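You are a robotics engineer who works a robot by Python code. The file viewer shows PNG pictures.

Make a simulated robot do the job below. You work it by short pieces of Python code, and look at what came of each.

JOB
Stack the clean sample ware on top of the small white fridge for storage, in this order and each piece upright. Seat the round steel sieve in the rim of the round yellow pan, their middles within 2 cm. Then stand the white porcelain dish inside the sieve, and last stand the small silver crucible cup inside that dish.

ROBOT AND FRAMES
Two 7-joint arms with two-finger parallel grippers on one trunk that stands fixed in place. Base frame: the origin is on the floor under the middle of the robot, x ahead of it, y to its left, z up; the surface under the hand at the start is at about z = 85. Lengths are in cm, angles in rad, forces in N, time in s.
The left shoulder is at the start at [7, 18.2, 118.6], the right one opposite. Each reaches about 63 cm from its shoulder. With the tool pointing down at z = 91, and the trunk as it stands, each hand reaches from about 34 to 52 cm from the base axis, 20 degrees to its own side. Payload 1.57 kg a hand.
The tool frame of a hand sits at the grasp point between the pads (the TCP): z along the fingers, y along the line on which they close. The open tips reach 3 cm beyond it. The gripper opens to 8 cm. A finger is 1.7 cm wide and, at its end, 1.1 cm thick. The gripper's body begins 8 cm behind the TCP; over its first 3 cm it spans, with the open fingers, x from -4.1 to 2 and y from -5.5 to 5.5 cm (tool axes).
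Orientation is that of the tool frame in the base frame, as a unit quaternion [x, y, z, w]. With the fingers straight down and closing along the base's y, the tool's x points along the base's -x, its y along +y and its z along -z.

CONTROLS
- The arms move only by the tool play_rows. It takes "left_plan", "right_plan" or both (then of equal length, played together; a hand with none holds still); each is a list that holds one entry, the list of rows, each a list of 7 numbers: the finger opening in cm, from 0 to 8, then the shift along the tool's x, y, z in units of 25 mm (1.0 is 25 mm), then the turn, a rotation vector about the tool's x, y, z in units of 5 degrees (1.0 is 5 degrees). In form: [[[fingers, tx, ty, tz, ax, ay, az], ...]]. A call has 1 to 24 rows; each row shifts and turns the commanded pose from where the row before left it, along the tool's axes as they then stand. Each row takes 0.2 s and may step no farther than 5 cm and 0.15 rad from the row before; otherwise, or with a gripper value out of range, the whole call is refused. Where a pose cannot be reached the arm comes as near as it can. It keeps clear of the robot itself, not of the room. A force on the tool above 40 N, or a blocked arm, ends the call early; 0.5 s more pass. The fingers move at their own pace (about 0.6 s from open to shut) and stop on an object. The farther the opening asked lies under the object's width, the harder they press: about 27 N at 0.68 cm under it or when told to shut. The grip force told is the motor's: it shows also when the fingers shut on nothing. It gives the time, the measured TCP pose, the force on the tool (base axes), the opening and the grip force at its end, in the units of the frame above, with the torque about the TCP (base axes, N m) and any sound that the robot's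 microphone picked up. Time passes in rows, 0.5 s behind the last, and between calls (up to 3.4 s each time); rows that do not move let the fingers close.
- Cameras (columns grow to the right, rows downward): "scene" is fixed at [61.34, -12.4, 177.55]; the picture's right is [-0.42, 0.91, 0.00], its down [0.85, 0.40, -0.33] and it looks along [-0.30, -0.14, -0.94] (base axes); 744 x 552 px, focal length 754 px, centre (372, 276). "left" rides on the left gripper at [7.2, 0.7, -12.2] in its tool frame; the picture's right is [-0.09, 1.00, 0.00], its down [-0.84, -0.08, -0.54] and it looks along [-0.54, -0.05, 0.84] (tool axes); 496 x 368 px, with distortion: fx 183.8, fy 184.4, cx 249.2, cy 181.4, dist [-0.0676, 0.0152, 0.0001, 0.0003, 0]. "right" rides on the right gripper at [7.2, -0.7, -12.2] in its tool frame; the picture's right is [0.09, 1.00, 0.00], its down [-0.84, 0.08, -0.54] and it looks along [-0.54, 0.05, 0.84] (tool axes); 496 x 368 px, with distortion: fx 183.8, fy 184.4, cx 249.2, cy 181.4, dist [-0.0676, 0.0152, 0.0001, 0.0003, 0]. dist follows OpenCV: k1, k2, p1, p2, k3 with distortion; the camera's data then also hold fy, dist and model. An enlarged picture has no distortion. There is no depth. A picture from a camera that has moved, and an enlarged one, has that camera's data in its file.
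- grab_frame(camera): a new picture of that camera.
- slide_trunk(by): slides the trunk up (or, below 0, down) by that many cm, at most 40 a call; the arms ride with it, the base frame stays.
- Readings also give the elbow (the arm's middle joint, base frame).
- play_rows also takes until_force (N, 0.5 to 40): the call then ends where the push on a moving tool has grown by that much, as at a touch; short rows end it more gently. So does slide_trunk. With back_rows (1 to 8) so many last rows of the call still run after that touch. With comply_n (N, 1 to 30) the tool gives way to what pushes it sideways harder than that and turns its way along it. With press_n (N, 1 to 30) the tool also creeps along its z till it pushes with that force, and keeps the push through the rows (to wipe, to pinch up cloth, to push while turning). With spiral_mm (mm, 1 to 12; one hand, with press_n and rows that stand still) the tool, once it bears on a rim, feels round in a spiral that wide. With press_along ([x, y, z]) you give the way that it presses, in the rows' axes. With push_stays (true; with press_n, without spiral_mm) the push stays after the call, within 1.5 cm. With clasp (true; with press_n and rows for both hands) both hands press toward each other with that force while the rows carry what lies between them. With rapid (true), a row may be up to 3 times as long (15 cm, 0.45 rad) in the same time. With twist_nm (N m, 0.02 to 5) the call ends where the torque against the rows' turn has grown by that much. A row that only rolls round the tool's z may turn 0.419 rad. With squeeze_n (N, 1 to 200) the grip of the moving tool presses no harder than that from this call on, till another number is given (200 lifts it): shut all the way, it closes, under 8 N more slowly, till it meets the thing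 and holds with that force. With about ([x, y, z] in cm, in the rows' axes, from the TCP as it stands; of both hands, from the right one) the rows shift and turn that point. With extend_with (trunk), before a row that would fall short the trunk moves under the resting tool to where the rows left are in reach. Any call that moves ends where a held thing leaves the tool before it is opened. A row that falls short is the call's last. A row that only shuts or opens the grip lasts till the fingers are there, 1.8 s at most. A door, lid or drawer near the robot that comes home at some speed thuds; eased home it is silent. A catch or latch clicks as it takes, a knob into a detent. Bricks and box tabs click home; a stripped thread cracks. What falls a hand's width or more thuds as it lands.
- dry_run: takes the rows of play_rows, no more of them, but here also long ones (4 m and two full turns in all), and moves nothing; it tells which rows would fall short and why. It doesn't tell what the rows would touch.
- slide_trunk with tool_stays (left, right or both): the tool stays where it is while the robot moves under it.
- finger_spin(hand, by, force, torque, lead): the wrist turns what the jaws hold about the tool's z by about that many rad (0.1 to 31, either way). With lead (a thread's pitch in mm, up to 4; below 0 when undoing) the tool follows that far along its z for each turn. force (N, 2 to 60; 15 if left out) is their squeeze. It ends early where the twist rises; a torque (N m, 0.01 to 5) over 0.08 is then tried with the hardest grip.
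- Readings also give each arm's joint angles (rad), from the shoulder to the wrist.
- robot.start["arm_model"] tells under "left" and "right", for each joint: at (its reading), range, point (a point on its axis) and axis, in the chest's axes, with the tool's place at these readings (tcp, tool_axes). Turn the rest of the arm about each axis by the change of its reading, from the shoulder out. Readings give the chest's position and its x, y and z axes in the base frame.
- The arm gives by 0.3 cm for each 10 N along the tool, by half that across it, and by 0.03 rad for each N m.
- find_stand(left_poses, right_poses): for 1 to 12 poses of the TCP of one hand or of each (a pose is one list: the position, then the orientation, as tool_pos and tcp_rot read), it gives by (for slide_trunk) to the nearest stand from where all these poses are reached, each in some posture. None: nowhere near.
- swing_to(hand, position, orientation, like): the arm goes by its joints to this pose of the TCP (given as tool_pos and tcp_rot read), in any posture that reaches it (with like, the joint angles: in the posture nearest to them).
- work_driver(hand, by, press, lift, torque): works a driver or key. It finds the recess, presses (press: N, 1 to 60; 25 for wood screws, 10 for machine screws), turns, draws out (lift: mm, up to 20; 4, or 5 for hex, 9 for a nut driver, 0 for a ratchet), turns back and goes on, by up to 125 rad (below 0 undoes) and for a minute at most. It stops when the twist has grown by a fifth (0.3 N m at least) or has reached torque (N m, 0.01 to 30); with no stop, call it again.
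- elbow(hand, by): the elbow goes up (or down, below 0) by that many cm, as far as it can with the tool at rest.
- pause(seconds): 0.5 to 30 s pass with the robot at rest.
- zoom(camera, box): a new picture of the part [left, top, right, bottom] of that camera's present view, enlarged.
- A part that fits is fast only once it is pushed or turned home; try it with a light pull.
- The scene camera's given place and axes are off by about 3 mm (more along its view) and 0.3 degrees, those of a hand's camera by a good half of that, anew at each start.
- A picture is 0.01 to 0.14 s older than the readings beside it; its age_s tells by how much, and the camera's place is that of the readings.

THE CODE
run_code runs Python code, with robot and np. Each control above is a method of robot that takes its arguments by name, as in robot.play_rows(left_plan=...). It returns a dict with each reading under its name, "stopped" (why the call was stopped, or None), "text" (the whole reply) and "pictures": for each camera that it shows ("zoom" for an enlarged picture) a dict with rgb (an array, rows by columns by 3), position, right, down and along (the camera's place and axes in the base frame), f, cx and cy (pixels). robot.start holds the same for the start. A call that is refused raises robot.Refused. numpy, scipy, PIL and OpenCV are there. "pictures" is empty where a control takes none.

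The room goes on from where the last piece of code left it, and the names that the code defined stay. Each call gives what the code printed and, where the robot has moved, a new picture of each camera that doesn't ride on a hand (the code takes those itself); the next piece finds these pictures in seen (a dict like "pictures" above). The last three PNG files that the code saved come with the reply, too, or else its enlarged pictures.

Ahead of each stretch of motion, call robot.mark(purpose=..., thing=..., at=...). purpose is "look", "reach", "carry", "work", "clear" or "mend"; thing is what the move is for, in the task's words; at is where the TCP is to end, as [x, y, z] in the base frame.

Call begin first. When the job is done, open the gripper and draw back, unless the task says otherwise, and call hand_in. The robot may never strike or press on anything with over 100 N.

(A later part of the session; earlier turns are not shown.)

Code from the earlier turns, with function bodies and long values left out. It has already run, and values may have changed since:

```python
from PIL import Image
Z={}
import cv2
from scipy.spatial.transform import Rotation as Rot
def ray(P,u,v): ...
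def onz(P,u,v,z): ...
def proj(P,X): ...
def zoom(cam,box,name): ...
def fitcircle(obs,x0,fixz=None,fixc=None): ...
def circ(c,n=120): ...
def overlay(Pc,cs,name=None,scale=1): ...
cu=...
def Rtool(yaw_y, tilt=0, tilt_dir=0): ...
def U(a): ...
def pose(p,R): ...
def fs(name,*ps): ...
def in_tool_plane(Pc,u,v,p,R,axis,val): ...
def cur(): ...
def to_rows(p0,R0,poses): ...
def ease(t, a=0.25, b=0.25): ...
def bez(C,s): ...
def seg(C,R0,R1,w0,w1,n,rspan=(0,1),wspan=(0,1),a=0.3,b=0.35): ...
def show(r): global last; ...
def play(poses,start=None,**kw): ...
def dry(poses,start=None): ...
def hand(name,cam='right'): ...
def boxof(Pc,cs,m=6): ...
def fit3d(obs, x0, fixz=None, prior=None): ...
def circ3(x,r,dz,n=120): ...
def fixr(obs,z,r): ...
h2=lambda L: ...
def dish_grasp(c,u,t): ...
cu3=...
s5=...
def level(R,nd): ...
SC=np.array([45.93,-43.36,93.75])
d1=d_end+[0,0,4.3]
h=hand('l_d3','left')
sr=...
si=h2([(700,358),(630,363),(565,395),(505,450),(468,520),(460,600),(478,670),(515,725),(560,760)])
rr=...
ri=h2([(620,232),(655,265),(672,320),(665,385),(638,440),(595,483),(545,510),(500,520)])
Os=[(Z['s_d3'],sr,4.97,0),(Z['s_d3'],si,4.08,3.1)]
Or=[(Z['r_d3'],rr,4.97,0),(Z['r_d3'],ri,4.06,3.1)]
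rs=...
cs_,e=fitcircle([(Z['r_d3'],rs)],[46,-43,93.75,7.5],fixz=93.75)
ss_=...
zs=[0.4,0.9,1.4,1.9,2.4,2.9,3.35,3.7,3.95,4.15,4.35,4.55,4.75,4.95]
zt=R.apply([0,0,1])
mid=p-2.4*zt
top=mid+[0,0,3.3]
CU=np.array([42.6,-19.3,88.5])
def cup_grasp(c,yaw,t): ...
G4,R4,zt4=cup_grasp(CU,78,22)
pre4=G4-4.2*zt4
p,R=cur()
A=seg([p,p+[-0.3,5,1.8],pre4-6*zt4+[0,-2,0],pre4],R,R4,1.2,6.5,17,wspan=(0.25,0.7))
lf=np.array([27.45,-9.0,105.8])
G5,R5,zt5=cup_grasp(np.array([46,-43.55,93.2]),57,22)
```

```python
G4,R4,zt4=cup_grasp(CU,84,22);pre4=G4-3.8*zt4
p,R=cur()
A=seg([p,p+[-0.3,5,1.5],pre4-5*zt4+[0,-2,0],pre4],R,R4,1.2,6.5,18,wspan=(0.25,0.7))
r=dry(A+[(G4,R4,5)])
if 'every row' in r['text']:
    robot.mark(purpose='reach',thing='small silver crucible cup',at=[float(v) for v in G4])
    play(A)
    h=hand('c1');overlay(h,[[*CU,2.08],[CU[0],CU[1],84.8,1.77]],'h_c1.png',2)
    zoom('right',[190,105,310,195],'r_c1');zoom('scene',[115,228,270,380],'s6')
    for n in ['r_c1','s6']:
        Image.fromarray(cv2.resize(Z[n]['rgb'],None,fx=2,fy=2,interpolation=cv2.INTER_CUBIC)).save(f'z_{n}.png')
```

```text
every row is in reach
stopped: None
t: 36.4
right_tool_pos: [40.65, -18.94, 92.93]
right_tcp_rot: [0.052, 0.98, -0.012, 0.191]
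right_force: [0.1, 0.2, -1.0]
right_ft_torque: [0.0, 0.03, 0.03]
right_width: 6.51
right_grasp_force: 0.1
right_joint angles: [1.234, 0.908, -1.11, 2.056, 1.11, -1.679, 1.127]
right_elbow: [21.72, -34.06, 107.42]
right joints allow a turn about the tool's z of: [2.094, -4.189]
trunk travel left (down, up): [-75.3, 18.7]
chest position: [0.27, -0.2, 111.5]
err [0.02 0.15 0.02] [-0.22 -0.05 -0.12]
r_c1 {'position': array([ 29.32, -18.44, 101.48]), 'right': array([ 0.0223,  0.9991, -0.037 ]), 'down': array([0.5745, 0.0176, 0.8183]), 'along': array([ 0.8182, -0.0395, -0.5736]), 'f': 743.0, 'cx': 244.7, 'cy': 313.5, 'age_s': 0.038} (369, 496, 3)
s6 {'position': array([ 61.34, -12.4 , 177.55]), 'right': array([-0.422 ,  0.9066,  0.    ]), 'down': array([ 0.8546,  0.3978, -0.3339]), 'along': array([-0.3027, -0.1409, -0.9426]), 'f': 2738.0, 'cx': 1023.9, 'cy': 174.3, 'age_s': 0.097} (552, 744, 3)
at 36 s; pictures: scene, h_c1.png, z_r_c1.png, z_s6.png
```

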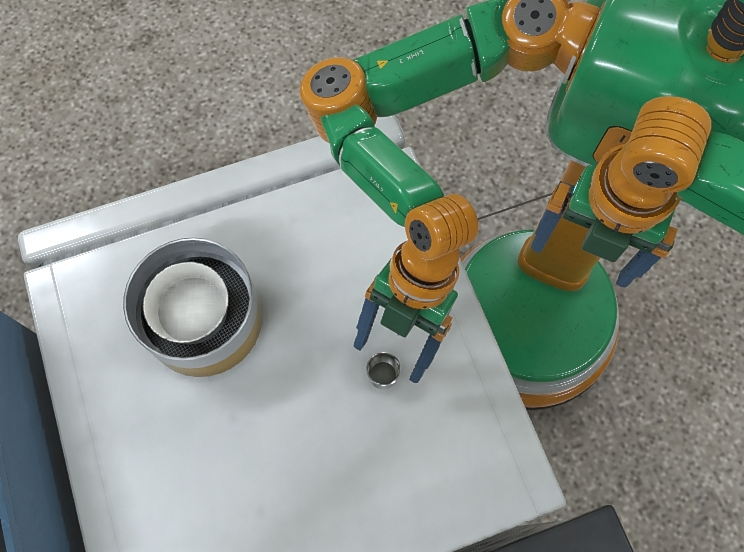

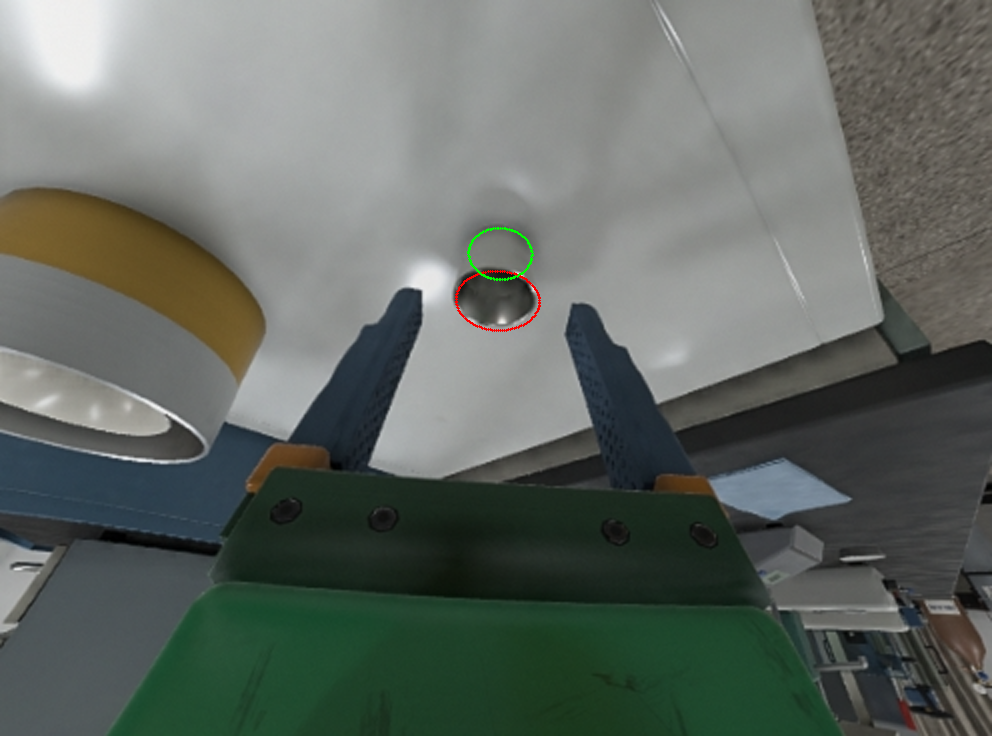

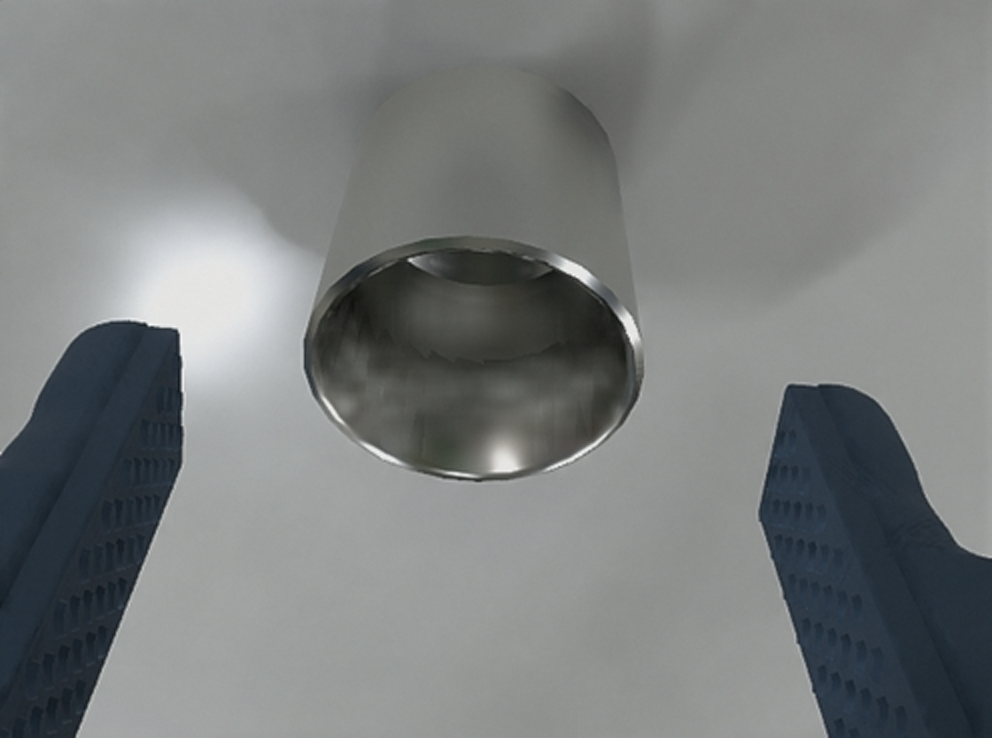

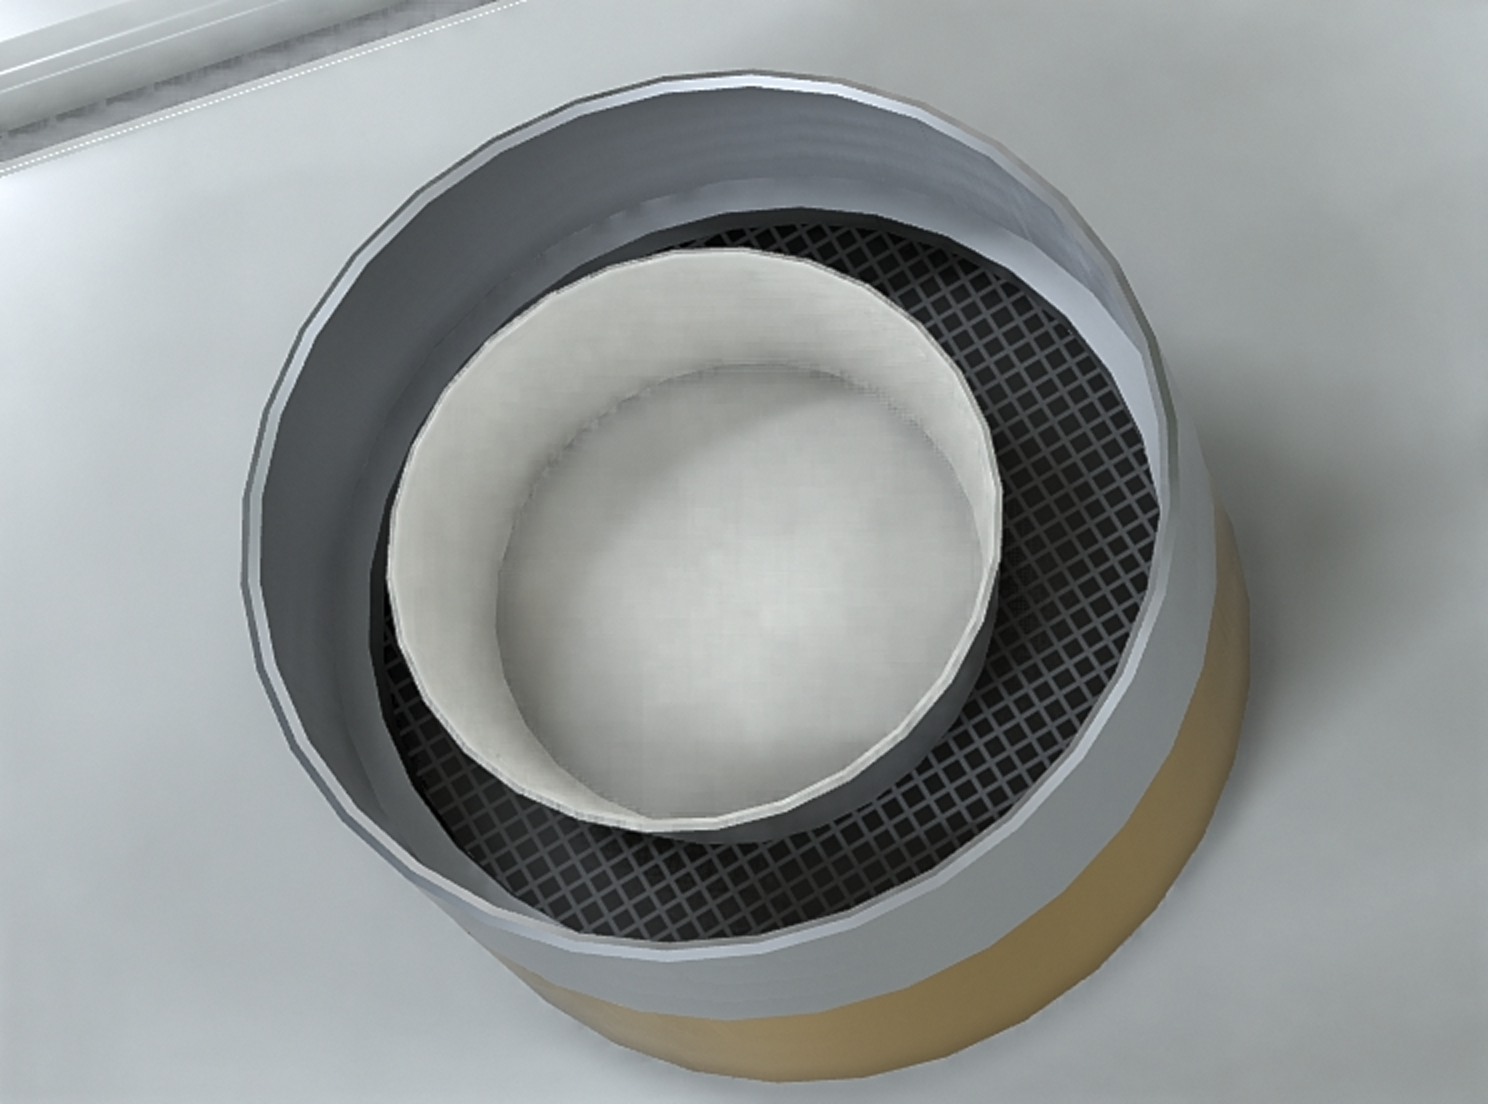

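```python
o=[(Z['r_c1'],h2([(470,236),(525,243),(575,261),(615,292),(638,330),(644,372),(632,412),(598,447),(545,473),(480,483),(420,475),(365,450),(325,412),(304,365),(310,320),(335,283),(375,254),(420,240)]))]
for z in [88.3,88.5,88.7]: print(fitcircle(o,[42.6,-19.3,88.5,2],fixz=z))
print(fitcircle(o+cu3,[42.6,-19.3,88.5,2]),fitcircle(o+cu,[42.6,-19.3,88.5,2]))
p,R=cur()
print('tips',[in_tool_plane(Z['r_c1'],u,v,p,R,2,3.0).round(2) for u,v in h2([(178,331),(182,462),(788,386),(759,516)])])
dr=h2([(745,247),(810,261),(870,287),(920,326),(962,373),(990,430),(1003,495),(1000,565),(985,625),(952,688),(905,742),(850,783),(785,812),(715,830),(645,833),(580,820),(520,793),(465,753),(425,700),(398,640),(387,575),(392,510),(412,445),(450,380),(497,330),(555,290),(615,264),(680,249)])
di_=h2([(770,364),(700,372),(640,393),(585,427),(540,475),(508,535),(496,610),(505,680),(535,738),(575,780),(850,380),(920,425),(965,490)])
print('dish',fitcircle([(Z['s6'],dr)],[46,-43,92.6,5],fixz=92.65),fit3d([(Z['s6'],dr,4.97,0),(Z['s6'],di_,4.08,3.1)],[46,-43,92.6,0,0]))
print('dish right cam',fitcircle([(Z['r_d5'],[(280,86),(315,94),(340,116),(352,150),(346,190),(325,222),(295,245),(245,92),(215,112),(193,140),(184,170)])],[46,-43,92.6,5],fixz=92.65))
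```

```text
(array([ 42.56919524, -19.42201797,  88.3       ,   2.11746139]), np.float64(0.01075683747351356))
(array([ 42.36814623, -19.40711606,  88.5       ,   2.08533098]), np.float64(0.010593604164941098))
(array([ 42.16709718, -19.39221417,  88.7       ,   2.05320053]), np.float64(0.010430371120461704))
(array([ 42.3947685 , -19.2226664 ,  88.50241749,   2.09529338]), np.float64(0.1059895892588053)) (array([ 42.7853376 , -19.46473098,  88.08643453,   2.12593288]), np.float64(0.03704771502114008))
tips [array([ 0.96, -3.53,  3.  ]), array([-0.62, -3.52,  3.  ]), array([0.92, 3.15, 3.  ]), array([-0.72,  3.14,  3.  ])]
dish (array([ 46.25500634, -43.66427382,  92.65      ,   5.0007807 ]), np.float64(0.01936260651224413)) (array([ 4.63459653e+01, -4.34661675e+01,  9.31652236e+01, -7.26345372e-03,
       -2.12435867e-03]), np.float64(0.024214392308008807))
dish right cam (array([ 45.85505318, -43.38998678,  92.65      ,   5.08784816]), np.float64(0.034730289531913525))
at 36 s; pictures: none, as the robot has not moved
```

```python
CU=np.array([42.6,-19.25,88.5]);G4,R4,zt4=cup_grasp(CU,84,22)
p,R=cur()
A=seg([p,G4],R,R4,6.5,5.8,4,wspan=(0.5,1))+[(G4,R4,0),(G4,R4,0)]
play(A,squeeze_n=11)
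zoom('right',[185,105,315,215],'r_c2');zoom('scene',[345,320,435,405],'s_c2');
```

```text
stopped: None
t: 39.9
right_tool_pos: [42.26, -19.05, 89.52]
right_tcp_rot: [0.054, 0.98, -0.007, 0.191]
right_force: [-0.3, 0.5, 3.6]
right_mean force: [-0.65, -0.11, 1.49]
right_ft_torque: [0.06, 0.04, 0.0]
right_width: 4.1
right_grasp_force: 10.2
right_joint angles: [1.15, 0.881, -1.154, 1.951, 1.014, -1.559, 1.077]
right_elbow: [21.54, -33.56, 106.07]
right joints allow a turn about the tool's z of: [2.443, -4.189]
trunk travel left (down, up): [-75.3, 18.7]
chest position: [0.15, -0.1, 111.63]
err [0.22 0.14 0.13] [ 0.39 -0.08 -0.23]
r_c2 {'position': array([ 30.79, -18.52,  97.99]), 'right': array([ 0.0241,  0.9993, -0.0281]), 'down': array([0.5773, 0.009 , 0.8165]), 'along': array([ 0.8162, -0.0359, -0.5767]), 'f': 607.8, 'cx': 245.2, 'cy': 256.7, 'age_s': 0.024} (369, 496, 3)
s_c2 {'position': array([ 61.34, -12.4 , 177.55]), 'right': array([-0.422 ,  0.9066,  0.    ]), 'down': array([ 0.8546,  0.3978, -0.3339]), 'along': array([-0.3027, -0.1409, -0.9426]), 'f': 4896.2, 'cx': 255.1, 'cy': -285.7, 'age_s': 0.116} (552, 744, 3)
at 40 s; pictures: scene, z_r_c2.png, z_s_c2.png
```

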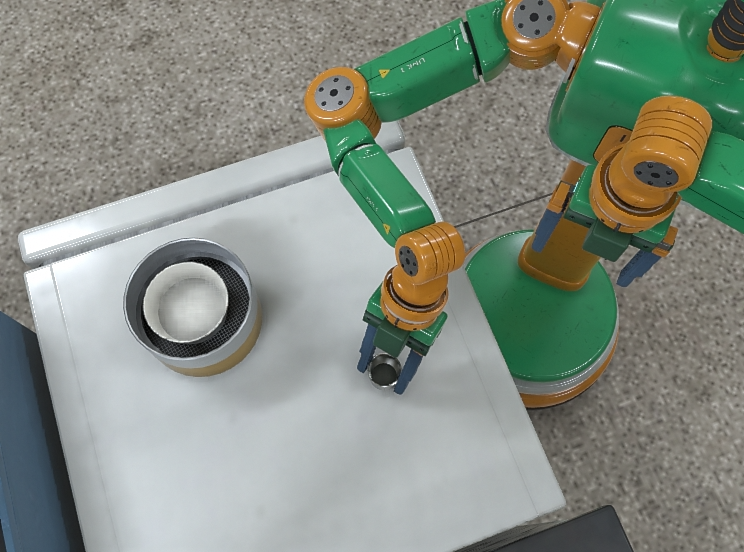

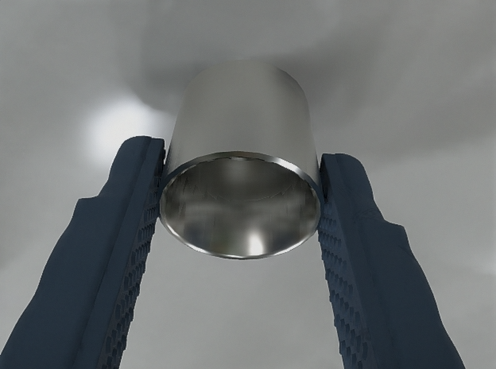

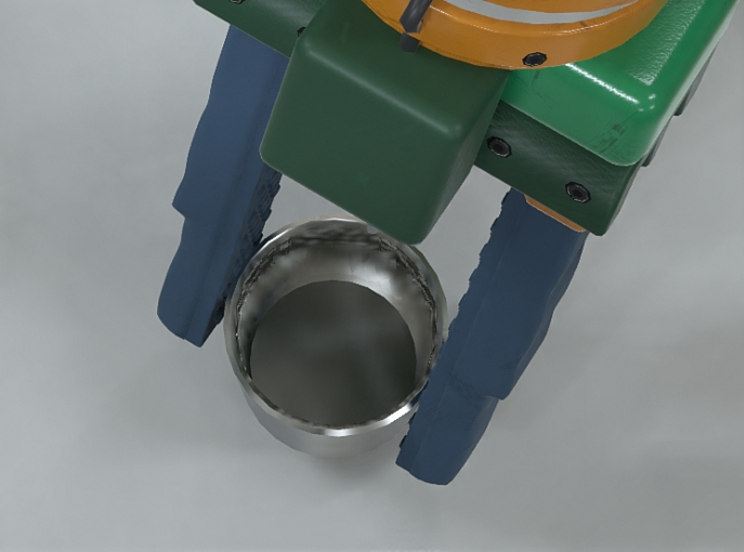

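```python
o=[(Z['s_c2'],[(325,217),(285,228),(250,255),(229,295),(224,335),(238,380),(265,412),(300,431),(335,436),(375,428),(410,405),(435,370),(447,320),(438,275)])]
ck,e=fitcircle(o,[43,-19,88.5,2],fixz=88.5);print(ck,e)
p,R=cur();k0=ck[:3]+[-0.28,0.2,0];offc=R.inv().apply(k0-p);print(offc)
R5=Rot.from_euler('z',-25,degrees=True)*R
k1=np.array([45.97,-43.47,97.0])
Bc=seg([k0,k0+[0,0,10],k0+[0.5,-4,14],k1+[-0.5,4,6],k1+[0,0,4.5],k1],R,R5,0,0,19,rspan=(0.35,0.9))
for q,Q,w in Bc[::2]: print(q.round(1),'centre dist',round(np.linalg.norm(q[:2]-SC[:2]),1),'bottom',round(q[2]-3.7,1))
B=[(q-Q.apply(offc),Q,w) for q,Q,w in Bc]
ok=all(q[2]-3.7>95.5 for q,Q,w in Bc if 4.5<np.linalg.norm(q[:2]-SC[:2])<12)
r=dry(B+[(B[-1][0]-[0,0,4.3],R5,0)])
if ok and 'every row' in r['text']:
    robot.mark(purpose='carry',thing='small silver crucible cup',at=[float(v) for v in B[-1][0]-[0,0,3.8]])
    play(B)
    zoom('right',[165,75,335,225],'r_c3');zoom('scene',[115,228,270,380],'s_c3');zoom('left',boxof(Z['l_b'],[[*SC,7.5],[SC[0],SC[1],92,7.5],[46,-43.5,105,4]],8),'l_c3')
```

```text
[ 42.97197648 -19.31779322  88.5          2.06067114] 0.023128239468465716
[-0.02225186 -0.02755567  1.10920924]
[ 42.7 -19.1  88.7] centre dist 24.5 bottom 85.0
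[ 42.7 -19.2  90.6] centre dist 24.4 bottom 86.9
[ 42.8 -20.   94.3] centre dist 23.5 bottom 90.6
[ 43.2 -23.3  98.4] centre dist 20.3 bottom 94.7
[ 43.9 -28.1 100.6] centre dist 15.4 bottom 96.9
[ 44.6 -33.3 101.5] centre dist 10.1 bottom 97.8
[ 45.3 -38.5 101.3] centre dist 4.9 bottom 97.6
[ 45.8 -42.2  99.8] centre dist 1.1 bottom 96.1
[ 46.  -43.4  97.8] centre dist 0.1 bottom 94.1
[ 46.  -43.5  97. ] centre dist 0.1 bottom 93.3
every row is in reach
stopped: None
t: 44.5
right_tool_pos: [45.62, -43.15, 97.94]
right_tcp_rot: [0.261, 0.946, -0.047, 0.186]
right_force: [0.7, 0.0, -1.0]
right_ft_torque: [0.02, -0.01, 0.02]
right_width: 4.1
right_grasp_force: 9.8
right_joint angles: [1.421, 1.054, -0.986, 1.096, 1.105, -1.583, 0.471]
right_elbow: [19.33, -36.29, 111.0]
right joints allow a turn about the tool's z of: [2.618, -3.491]
trunk travel left (down, up): [-75.3, 18.7]
chest position: [0.24, -0.28, 111.5]
err [ 0.01  0.08 -0.08] [ 0.02 -0.11  0.47]
r_c3 {'position': array([ 35.62, -38.11, 106.36]), 'right': array([ 0.4366,  0.8993, -0.0259]), 'down': array([ 0.5259, -0.2318,  0.8183]), 'along': array([ 0.7298, -0.3709, -0.5742]), 'f': 440.0, 'cx': 246.0, 'cy': 262.8, 'age_s': 0.043} (369, 496, 3)
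s_c3 {'position': array([ 61.34, -12.4 , 177.55]), 'right': array([-0.422 ,  0.9066,  0.    ]), 'down': array([ 0.8546,  0.3978, -0.3339]), 'along': array([-0.3027, -0.1409, -0.9426]), 'f': 2738.0, 'cx': 1023.9, 'cy': 174.3, 'age_s': 0.069} (552, 744, 3)
l_c3 {'position': array([ 20.46,  -3.6 , 121.04]), 'right': array([ 8.850e-02,  9.961e-01, -5.000e-04]), 'down': array([ 0.838 , -0.0742,  0.5407]), 'along': array([ 0.5385, -0.0484, -0.8412]), 'f': 670.7, 'cx': 871.8, 'cy': 56.4, 'age_s': 0.039} (369, 496, 3)
at 45 s; pictures: scene, z_r_c3.png, z_s_c3.png, z_l_c3.png
```

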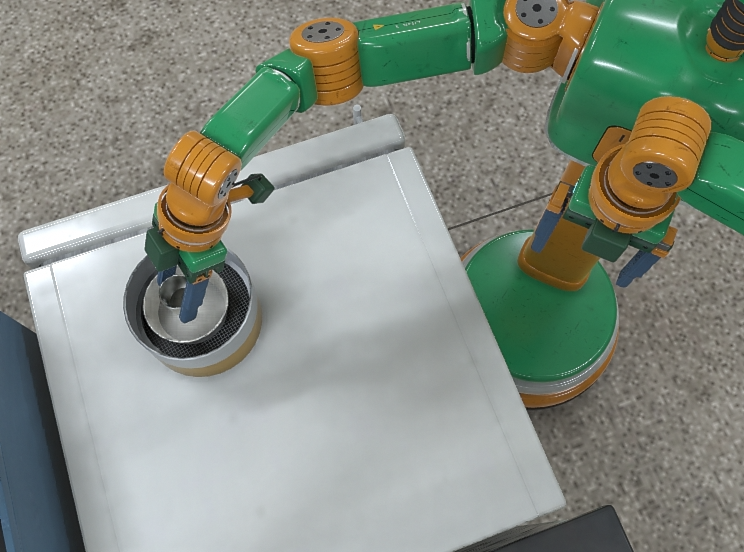

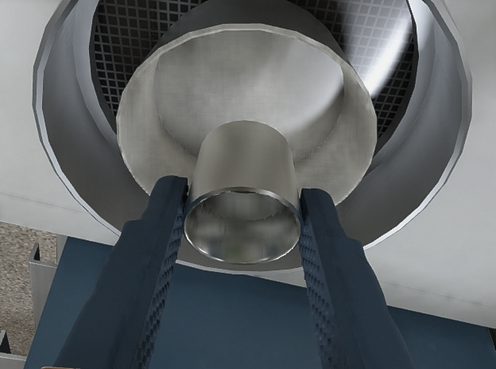

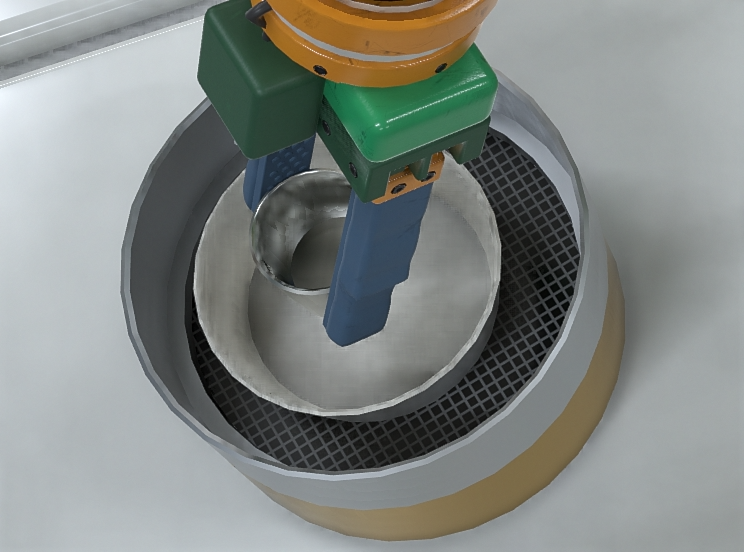

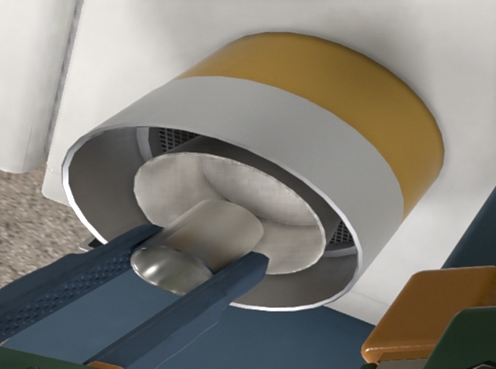

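```python
a,_=fitcircle([(Z['s_c3'],[(320,169),(290,175),(265,195),(251,225),(254,258),(272,282),(300,293),(325,292)])],[46,-43,97,2],fixz=96.95)
b,_=fitcircle([(Z['r_c3'],[(240,187),(210,192),(190,208),(185,228),(200,252),(240,264),(280,257),(300,235),(296,208),(272,191)])],[46,-43,97,2],fixz=96.95)
c,_=fitcircle([(Z['r_c3'],[(240,24),(190,32),(150,56),(125,90),(117,125),(126,165),(290,30),(335,53),(365,90),(377,128),(368,168),(345,198)])],[46,-43,92.6,5],fixz=92.7)
e1=np.array([46.25,-43.66])-a[:2];e2=c[:2]-b[:2];print(a,b,c,e1,e2)
corr=np.r_[(e1+e2)/2,0]
if np.linalg.norm(corr)<0.8:
    p,R=cur()
    zs=[0.4,0.9,1.4,1.9,2.4,2.8,3.1,3.35,3.55,3.75,3.95,4.15,4.35]
    A=[(p+corr*min(1,z/1.9)-[0,0,z],R,0) for z in zs]
    play(A,until_force=3.0)
    print('descended',p[2]-cur()[0][2])
    zoom('right',[165,75,335,225],'r_c4');zoom('scene',[115,228,270,380],'s_c4')
```

```text
[ 46.40188369 -43.57315427  96.95         2.04331983] [ 45.79884811 -43.42583138  96.95         2.01028773] [ 46.10317914 -43.59129599  92.7          5.03667259] [-0.15188369 -0.08684573] [ 0.30433102 -0.16546461]
stopped: stopped in row 11 (right hand): the force on the tool changed by as much as was asked; the commanded pose now lies on the row's line, as far along as the tool got
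t: 47.2
right_tool_pos: [45.61, -43.45, 94.53]
right_tcp_rot: [0.261, 0.946, -0.047, 0.186]
right_force: [-0.1, -0.1, 0.0]
right_ft_torque: [0.01, 0.04, -0.04]
right_width: 4.1
right_grasp_force: 9.3
right_joint angles: [1.302, 1.082, -0.984, 1.134, 1.119, -1.482, 0.503]
right_elbow: [18.88, -36.52, 109.85]
right joints allow a turn about the tool's z of: [2.618, -3.491]
trunk travel left (down, up): [-75.3, 18.7]
chest position: [0.25, -0.29, 111.5]
stopped in row 11 (right hand): the force on the tool changed by as much as was asked; the commanded pose now lies on the row's line, as far along as the tool got
err [-0.09 -0.17  0.94] [0. 0. 0.]
descended 3.4099999999999966
r_c4 {'position': array([ 35.48, -38.16, 102.95]), 'right': array([ 0.4373,  0.8989, -0.027 ]), 'down': array([ 0.5264, -0.2315,  0.8181]), 'along': array([ 0.7292, -0.372 , -0.5744]), 'f': 440.0, 'cx': 246.0, 'cy': 262.8, 'age_s': 0.036} (369, 496, 3)
s_c4 {'position': array([ 61.34, -12.4 , 177.55]), 'right': array([-0.422 ,  0.9066,  0.    ]), 'down': array([ 0.8546,  0.3978, -0.3339]), 'along': array([-0.3027, -0.1409, -0.9426]), 'f': 2738.0, 'cx': 1023.9, 'cy': 174.3, 'age_s': 0.062} (552, 744, 3)
at 47 s; pictures: scene, z_r_c4.png, z_s_c4.png
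```

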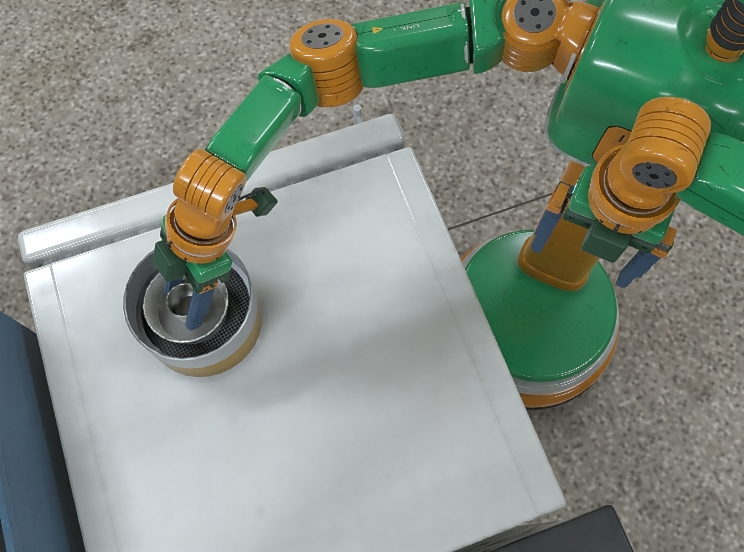

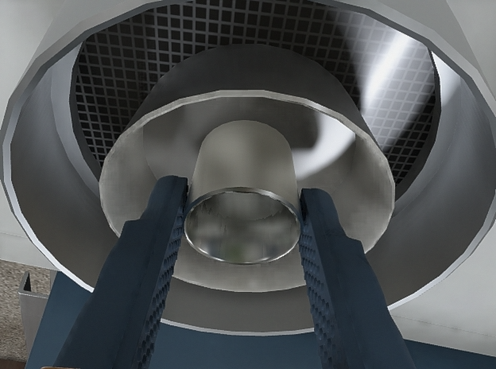

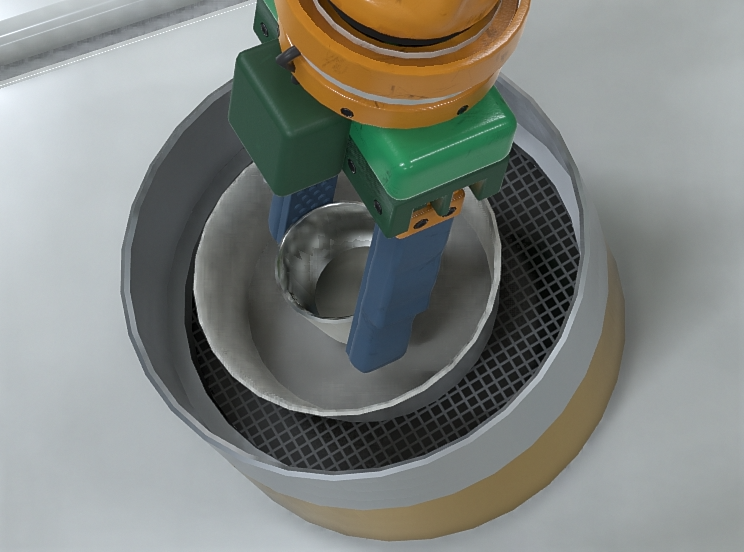

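```python
p,R=cur();zt=R.apply([0,0,1]);end=p-9*U(-31)+[0,0,10.5]
A=[(p,R,5.2),(p,R,5.2)]+seg([p,p-5*zt,p-10*zt,end],R,R,5.2,8,9,wspan=(0.5,0.95),a=0.4,b=0.3)
r=dry(A)
if 'every row' in r['text']:
    robot.mark(purpose='clear',thing='small silver crucible cup',at=[float(v) for v in end])
    play(A)
    zoom('scene',[115,228,270,380],'fin_s');zoom('left',[60,165,175,260],'fin_l');zoom('right',[175,95,325,230],'fin_r')
```

```text
every row is in reach
stopped: None
t: 50.0
right_tool_pos: [37.92, -38.62, 104.91]
right_tcp_rot: [0.262, 0.945, -0.049, 0.188]
right_force: [0.9, -0.9, -0.2]
right_ft_torque: [0.06, 0.02, 0.0]
right_width: 8.0
right_grasp_force: 0.1
right_joint angles: [1.48, 1.272, -0.838, 1.663, 1.276, -1.95, 0.771]
right_elbow: [15.19, -38.61, 111.82]
right joints allow a turn about the tool's z of: [2.269, -3.665]
trunk travel left (down, up): [-75.3, 18.7]
chest position: [0.19, -0.26, 111.5]
err [ 0.02  0.19 -0.12] [-0.26 -0.18 -0.17]
fin_s {'position': array([ 61.34, -12.4 , 177.55]), 'right': array([-0.422 ,  0.9066,  0.    ]), 'down': array([ 0.8546,  0.3978, -0.3339]), 'along': array([-0.3027, -0.1409, -0.9426]), 'f': 2738.0, 'cx': 1023.9, 'cy': 174.3, 'age_s': 0.101} (552, 744, 3)
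fin_l {'position': array([ 20.46,  -3.6 , 121.04]), 'right': array([ 8.850e-02,  9.961e-01, -5.000e-04]), 'down': array([ 0.8382, -0.0742,  0.5404]), 'along': array([ 0.5382, -0.0483, -0.8415]), 'f': 669.5, 'cx': 753.8, 'cy': 63.3, 'age_s': 0.038} (369, 496, 3)
fin_r {'position': array([ 27.96, -33.54, 113.43]), 'right': array([ 0.4401,  0.8976, -0.0267]), 'down': array([ 0.5245, -0.2328,  0.819 ]), 'along': array([ 0.7288, -0.3744, -0.5732]), 'f': 492.8, 'cx': 245.7, 'cy': 236.8, 'age_s': 0.042} (369, 496, 3)
at 50 s; pictures: scene, z_fin_s.png, z_fin_l.png, z_fin_r.png
```

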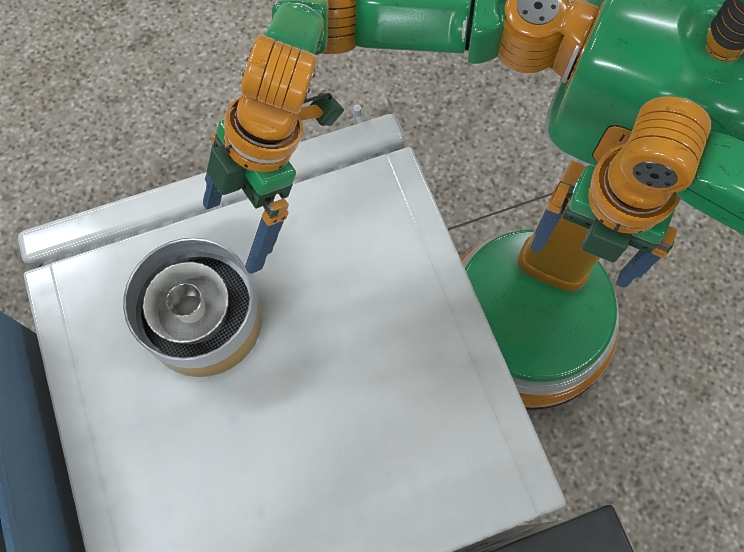

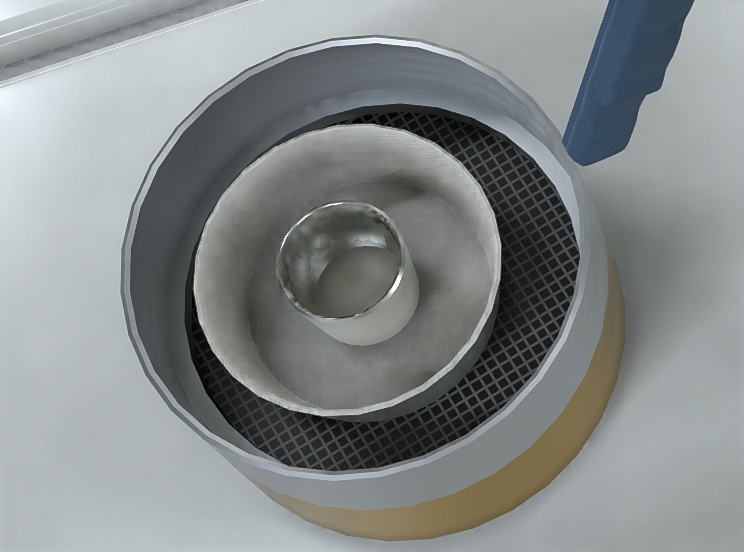

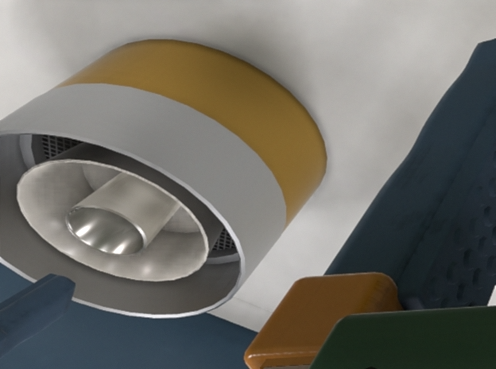

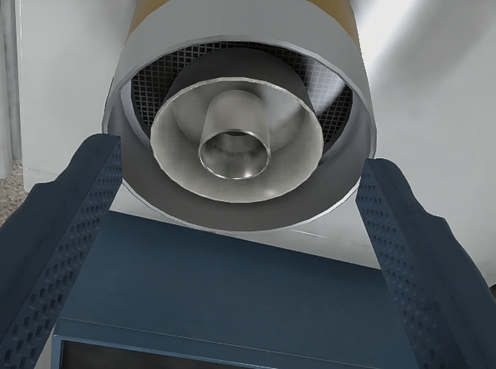

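```python
F=Z['fin_s']
a,_=fitcircle([(F,s5[0][1]+[(588,210),(586,290),(560,360),(520,405)])],[46,-43,93.75,7.5],fixz=93.75)
b=fixr([(F,[(300,519),(345,535),(390,541),(432,539),(472,529),(512,511),(548,485),(580,452),(603,415),(620,370),(625,320)])],84.8,7.46)
c,_=fitcircle([(F,[(343,201),(310,209),(285,233),(276,265),(286,297),(315,318),(350,319),(385,299),(405,260),(397,228),(375,207)])],[46,-43,93.5,2],fixz=93.5)
print('sieve',a,'pan',b,'offset',np.linalg.norm(a[:2]-b[0]),'cup',c)
overlay(F,[a,[*b[0],84.8,7.46],[46.25,-43.66,92.65,5.0],c],'final.png',1);
```

```text
sieve [ 45.91031287 -43.30205855  93.75         7.51195685] pan (array([ 45.99, -43.26]), np.float64(0.013)) offset 0.09010527692566957 cup [ 46.29546705 -43.69793539  93.5          2.05194807]
at 50 s; pictures: final.png
```

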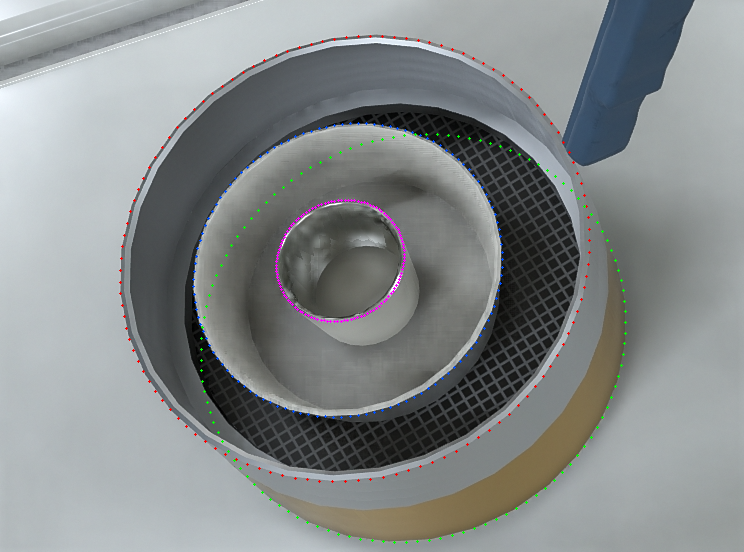

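Request:
hand_in()

```text
Handed in.
```

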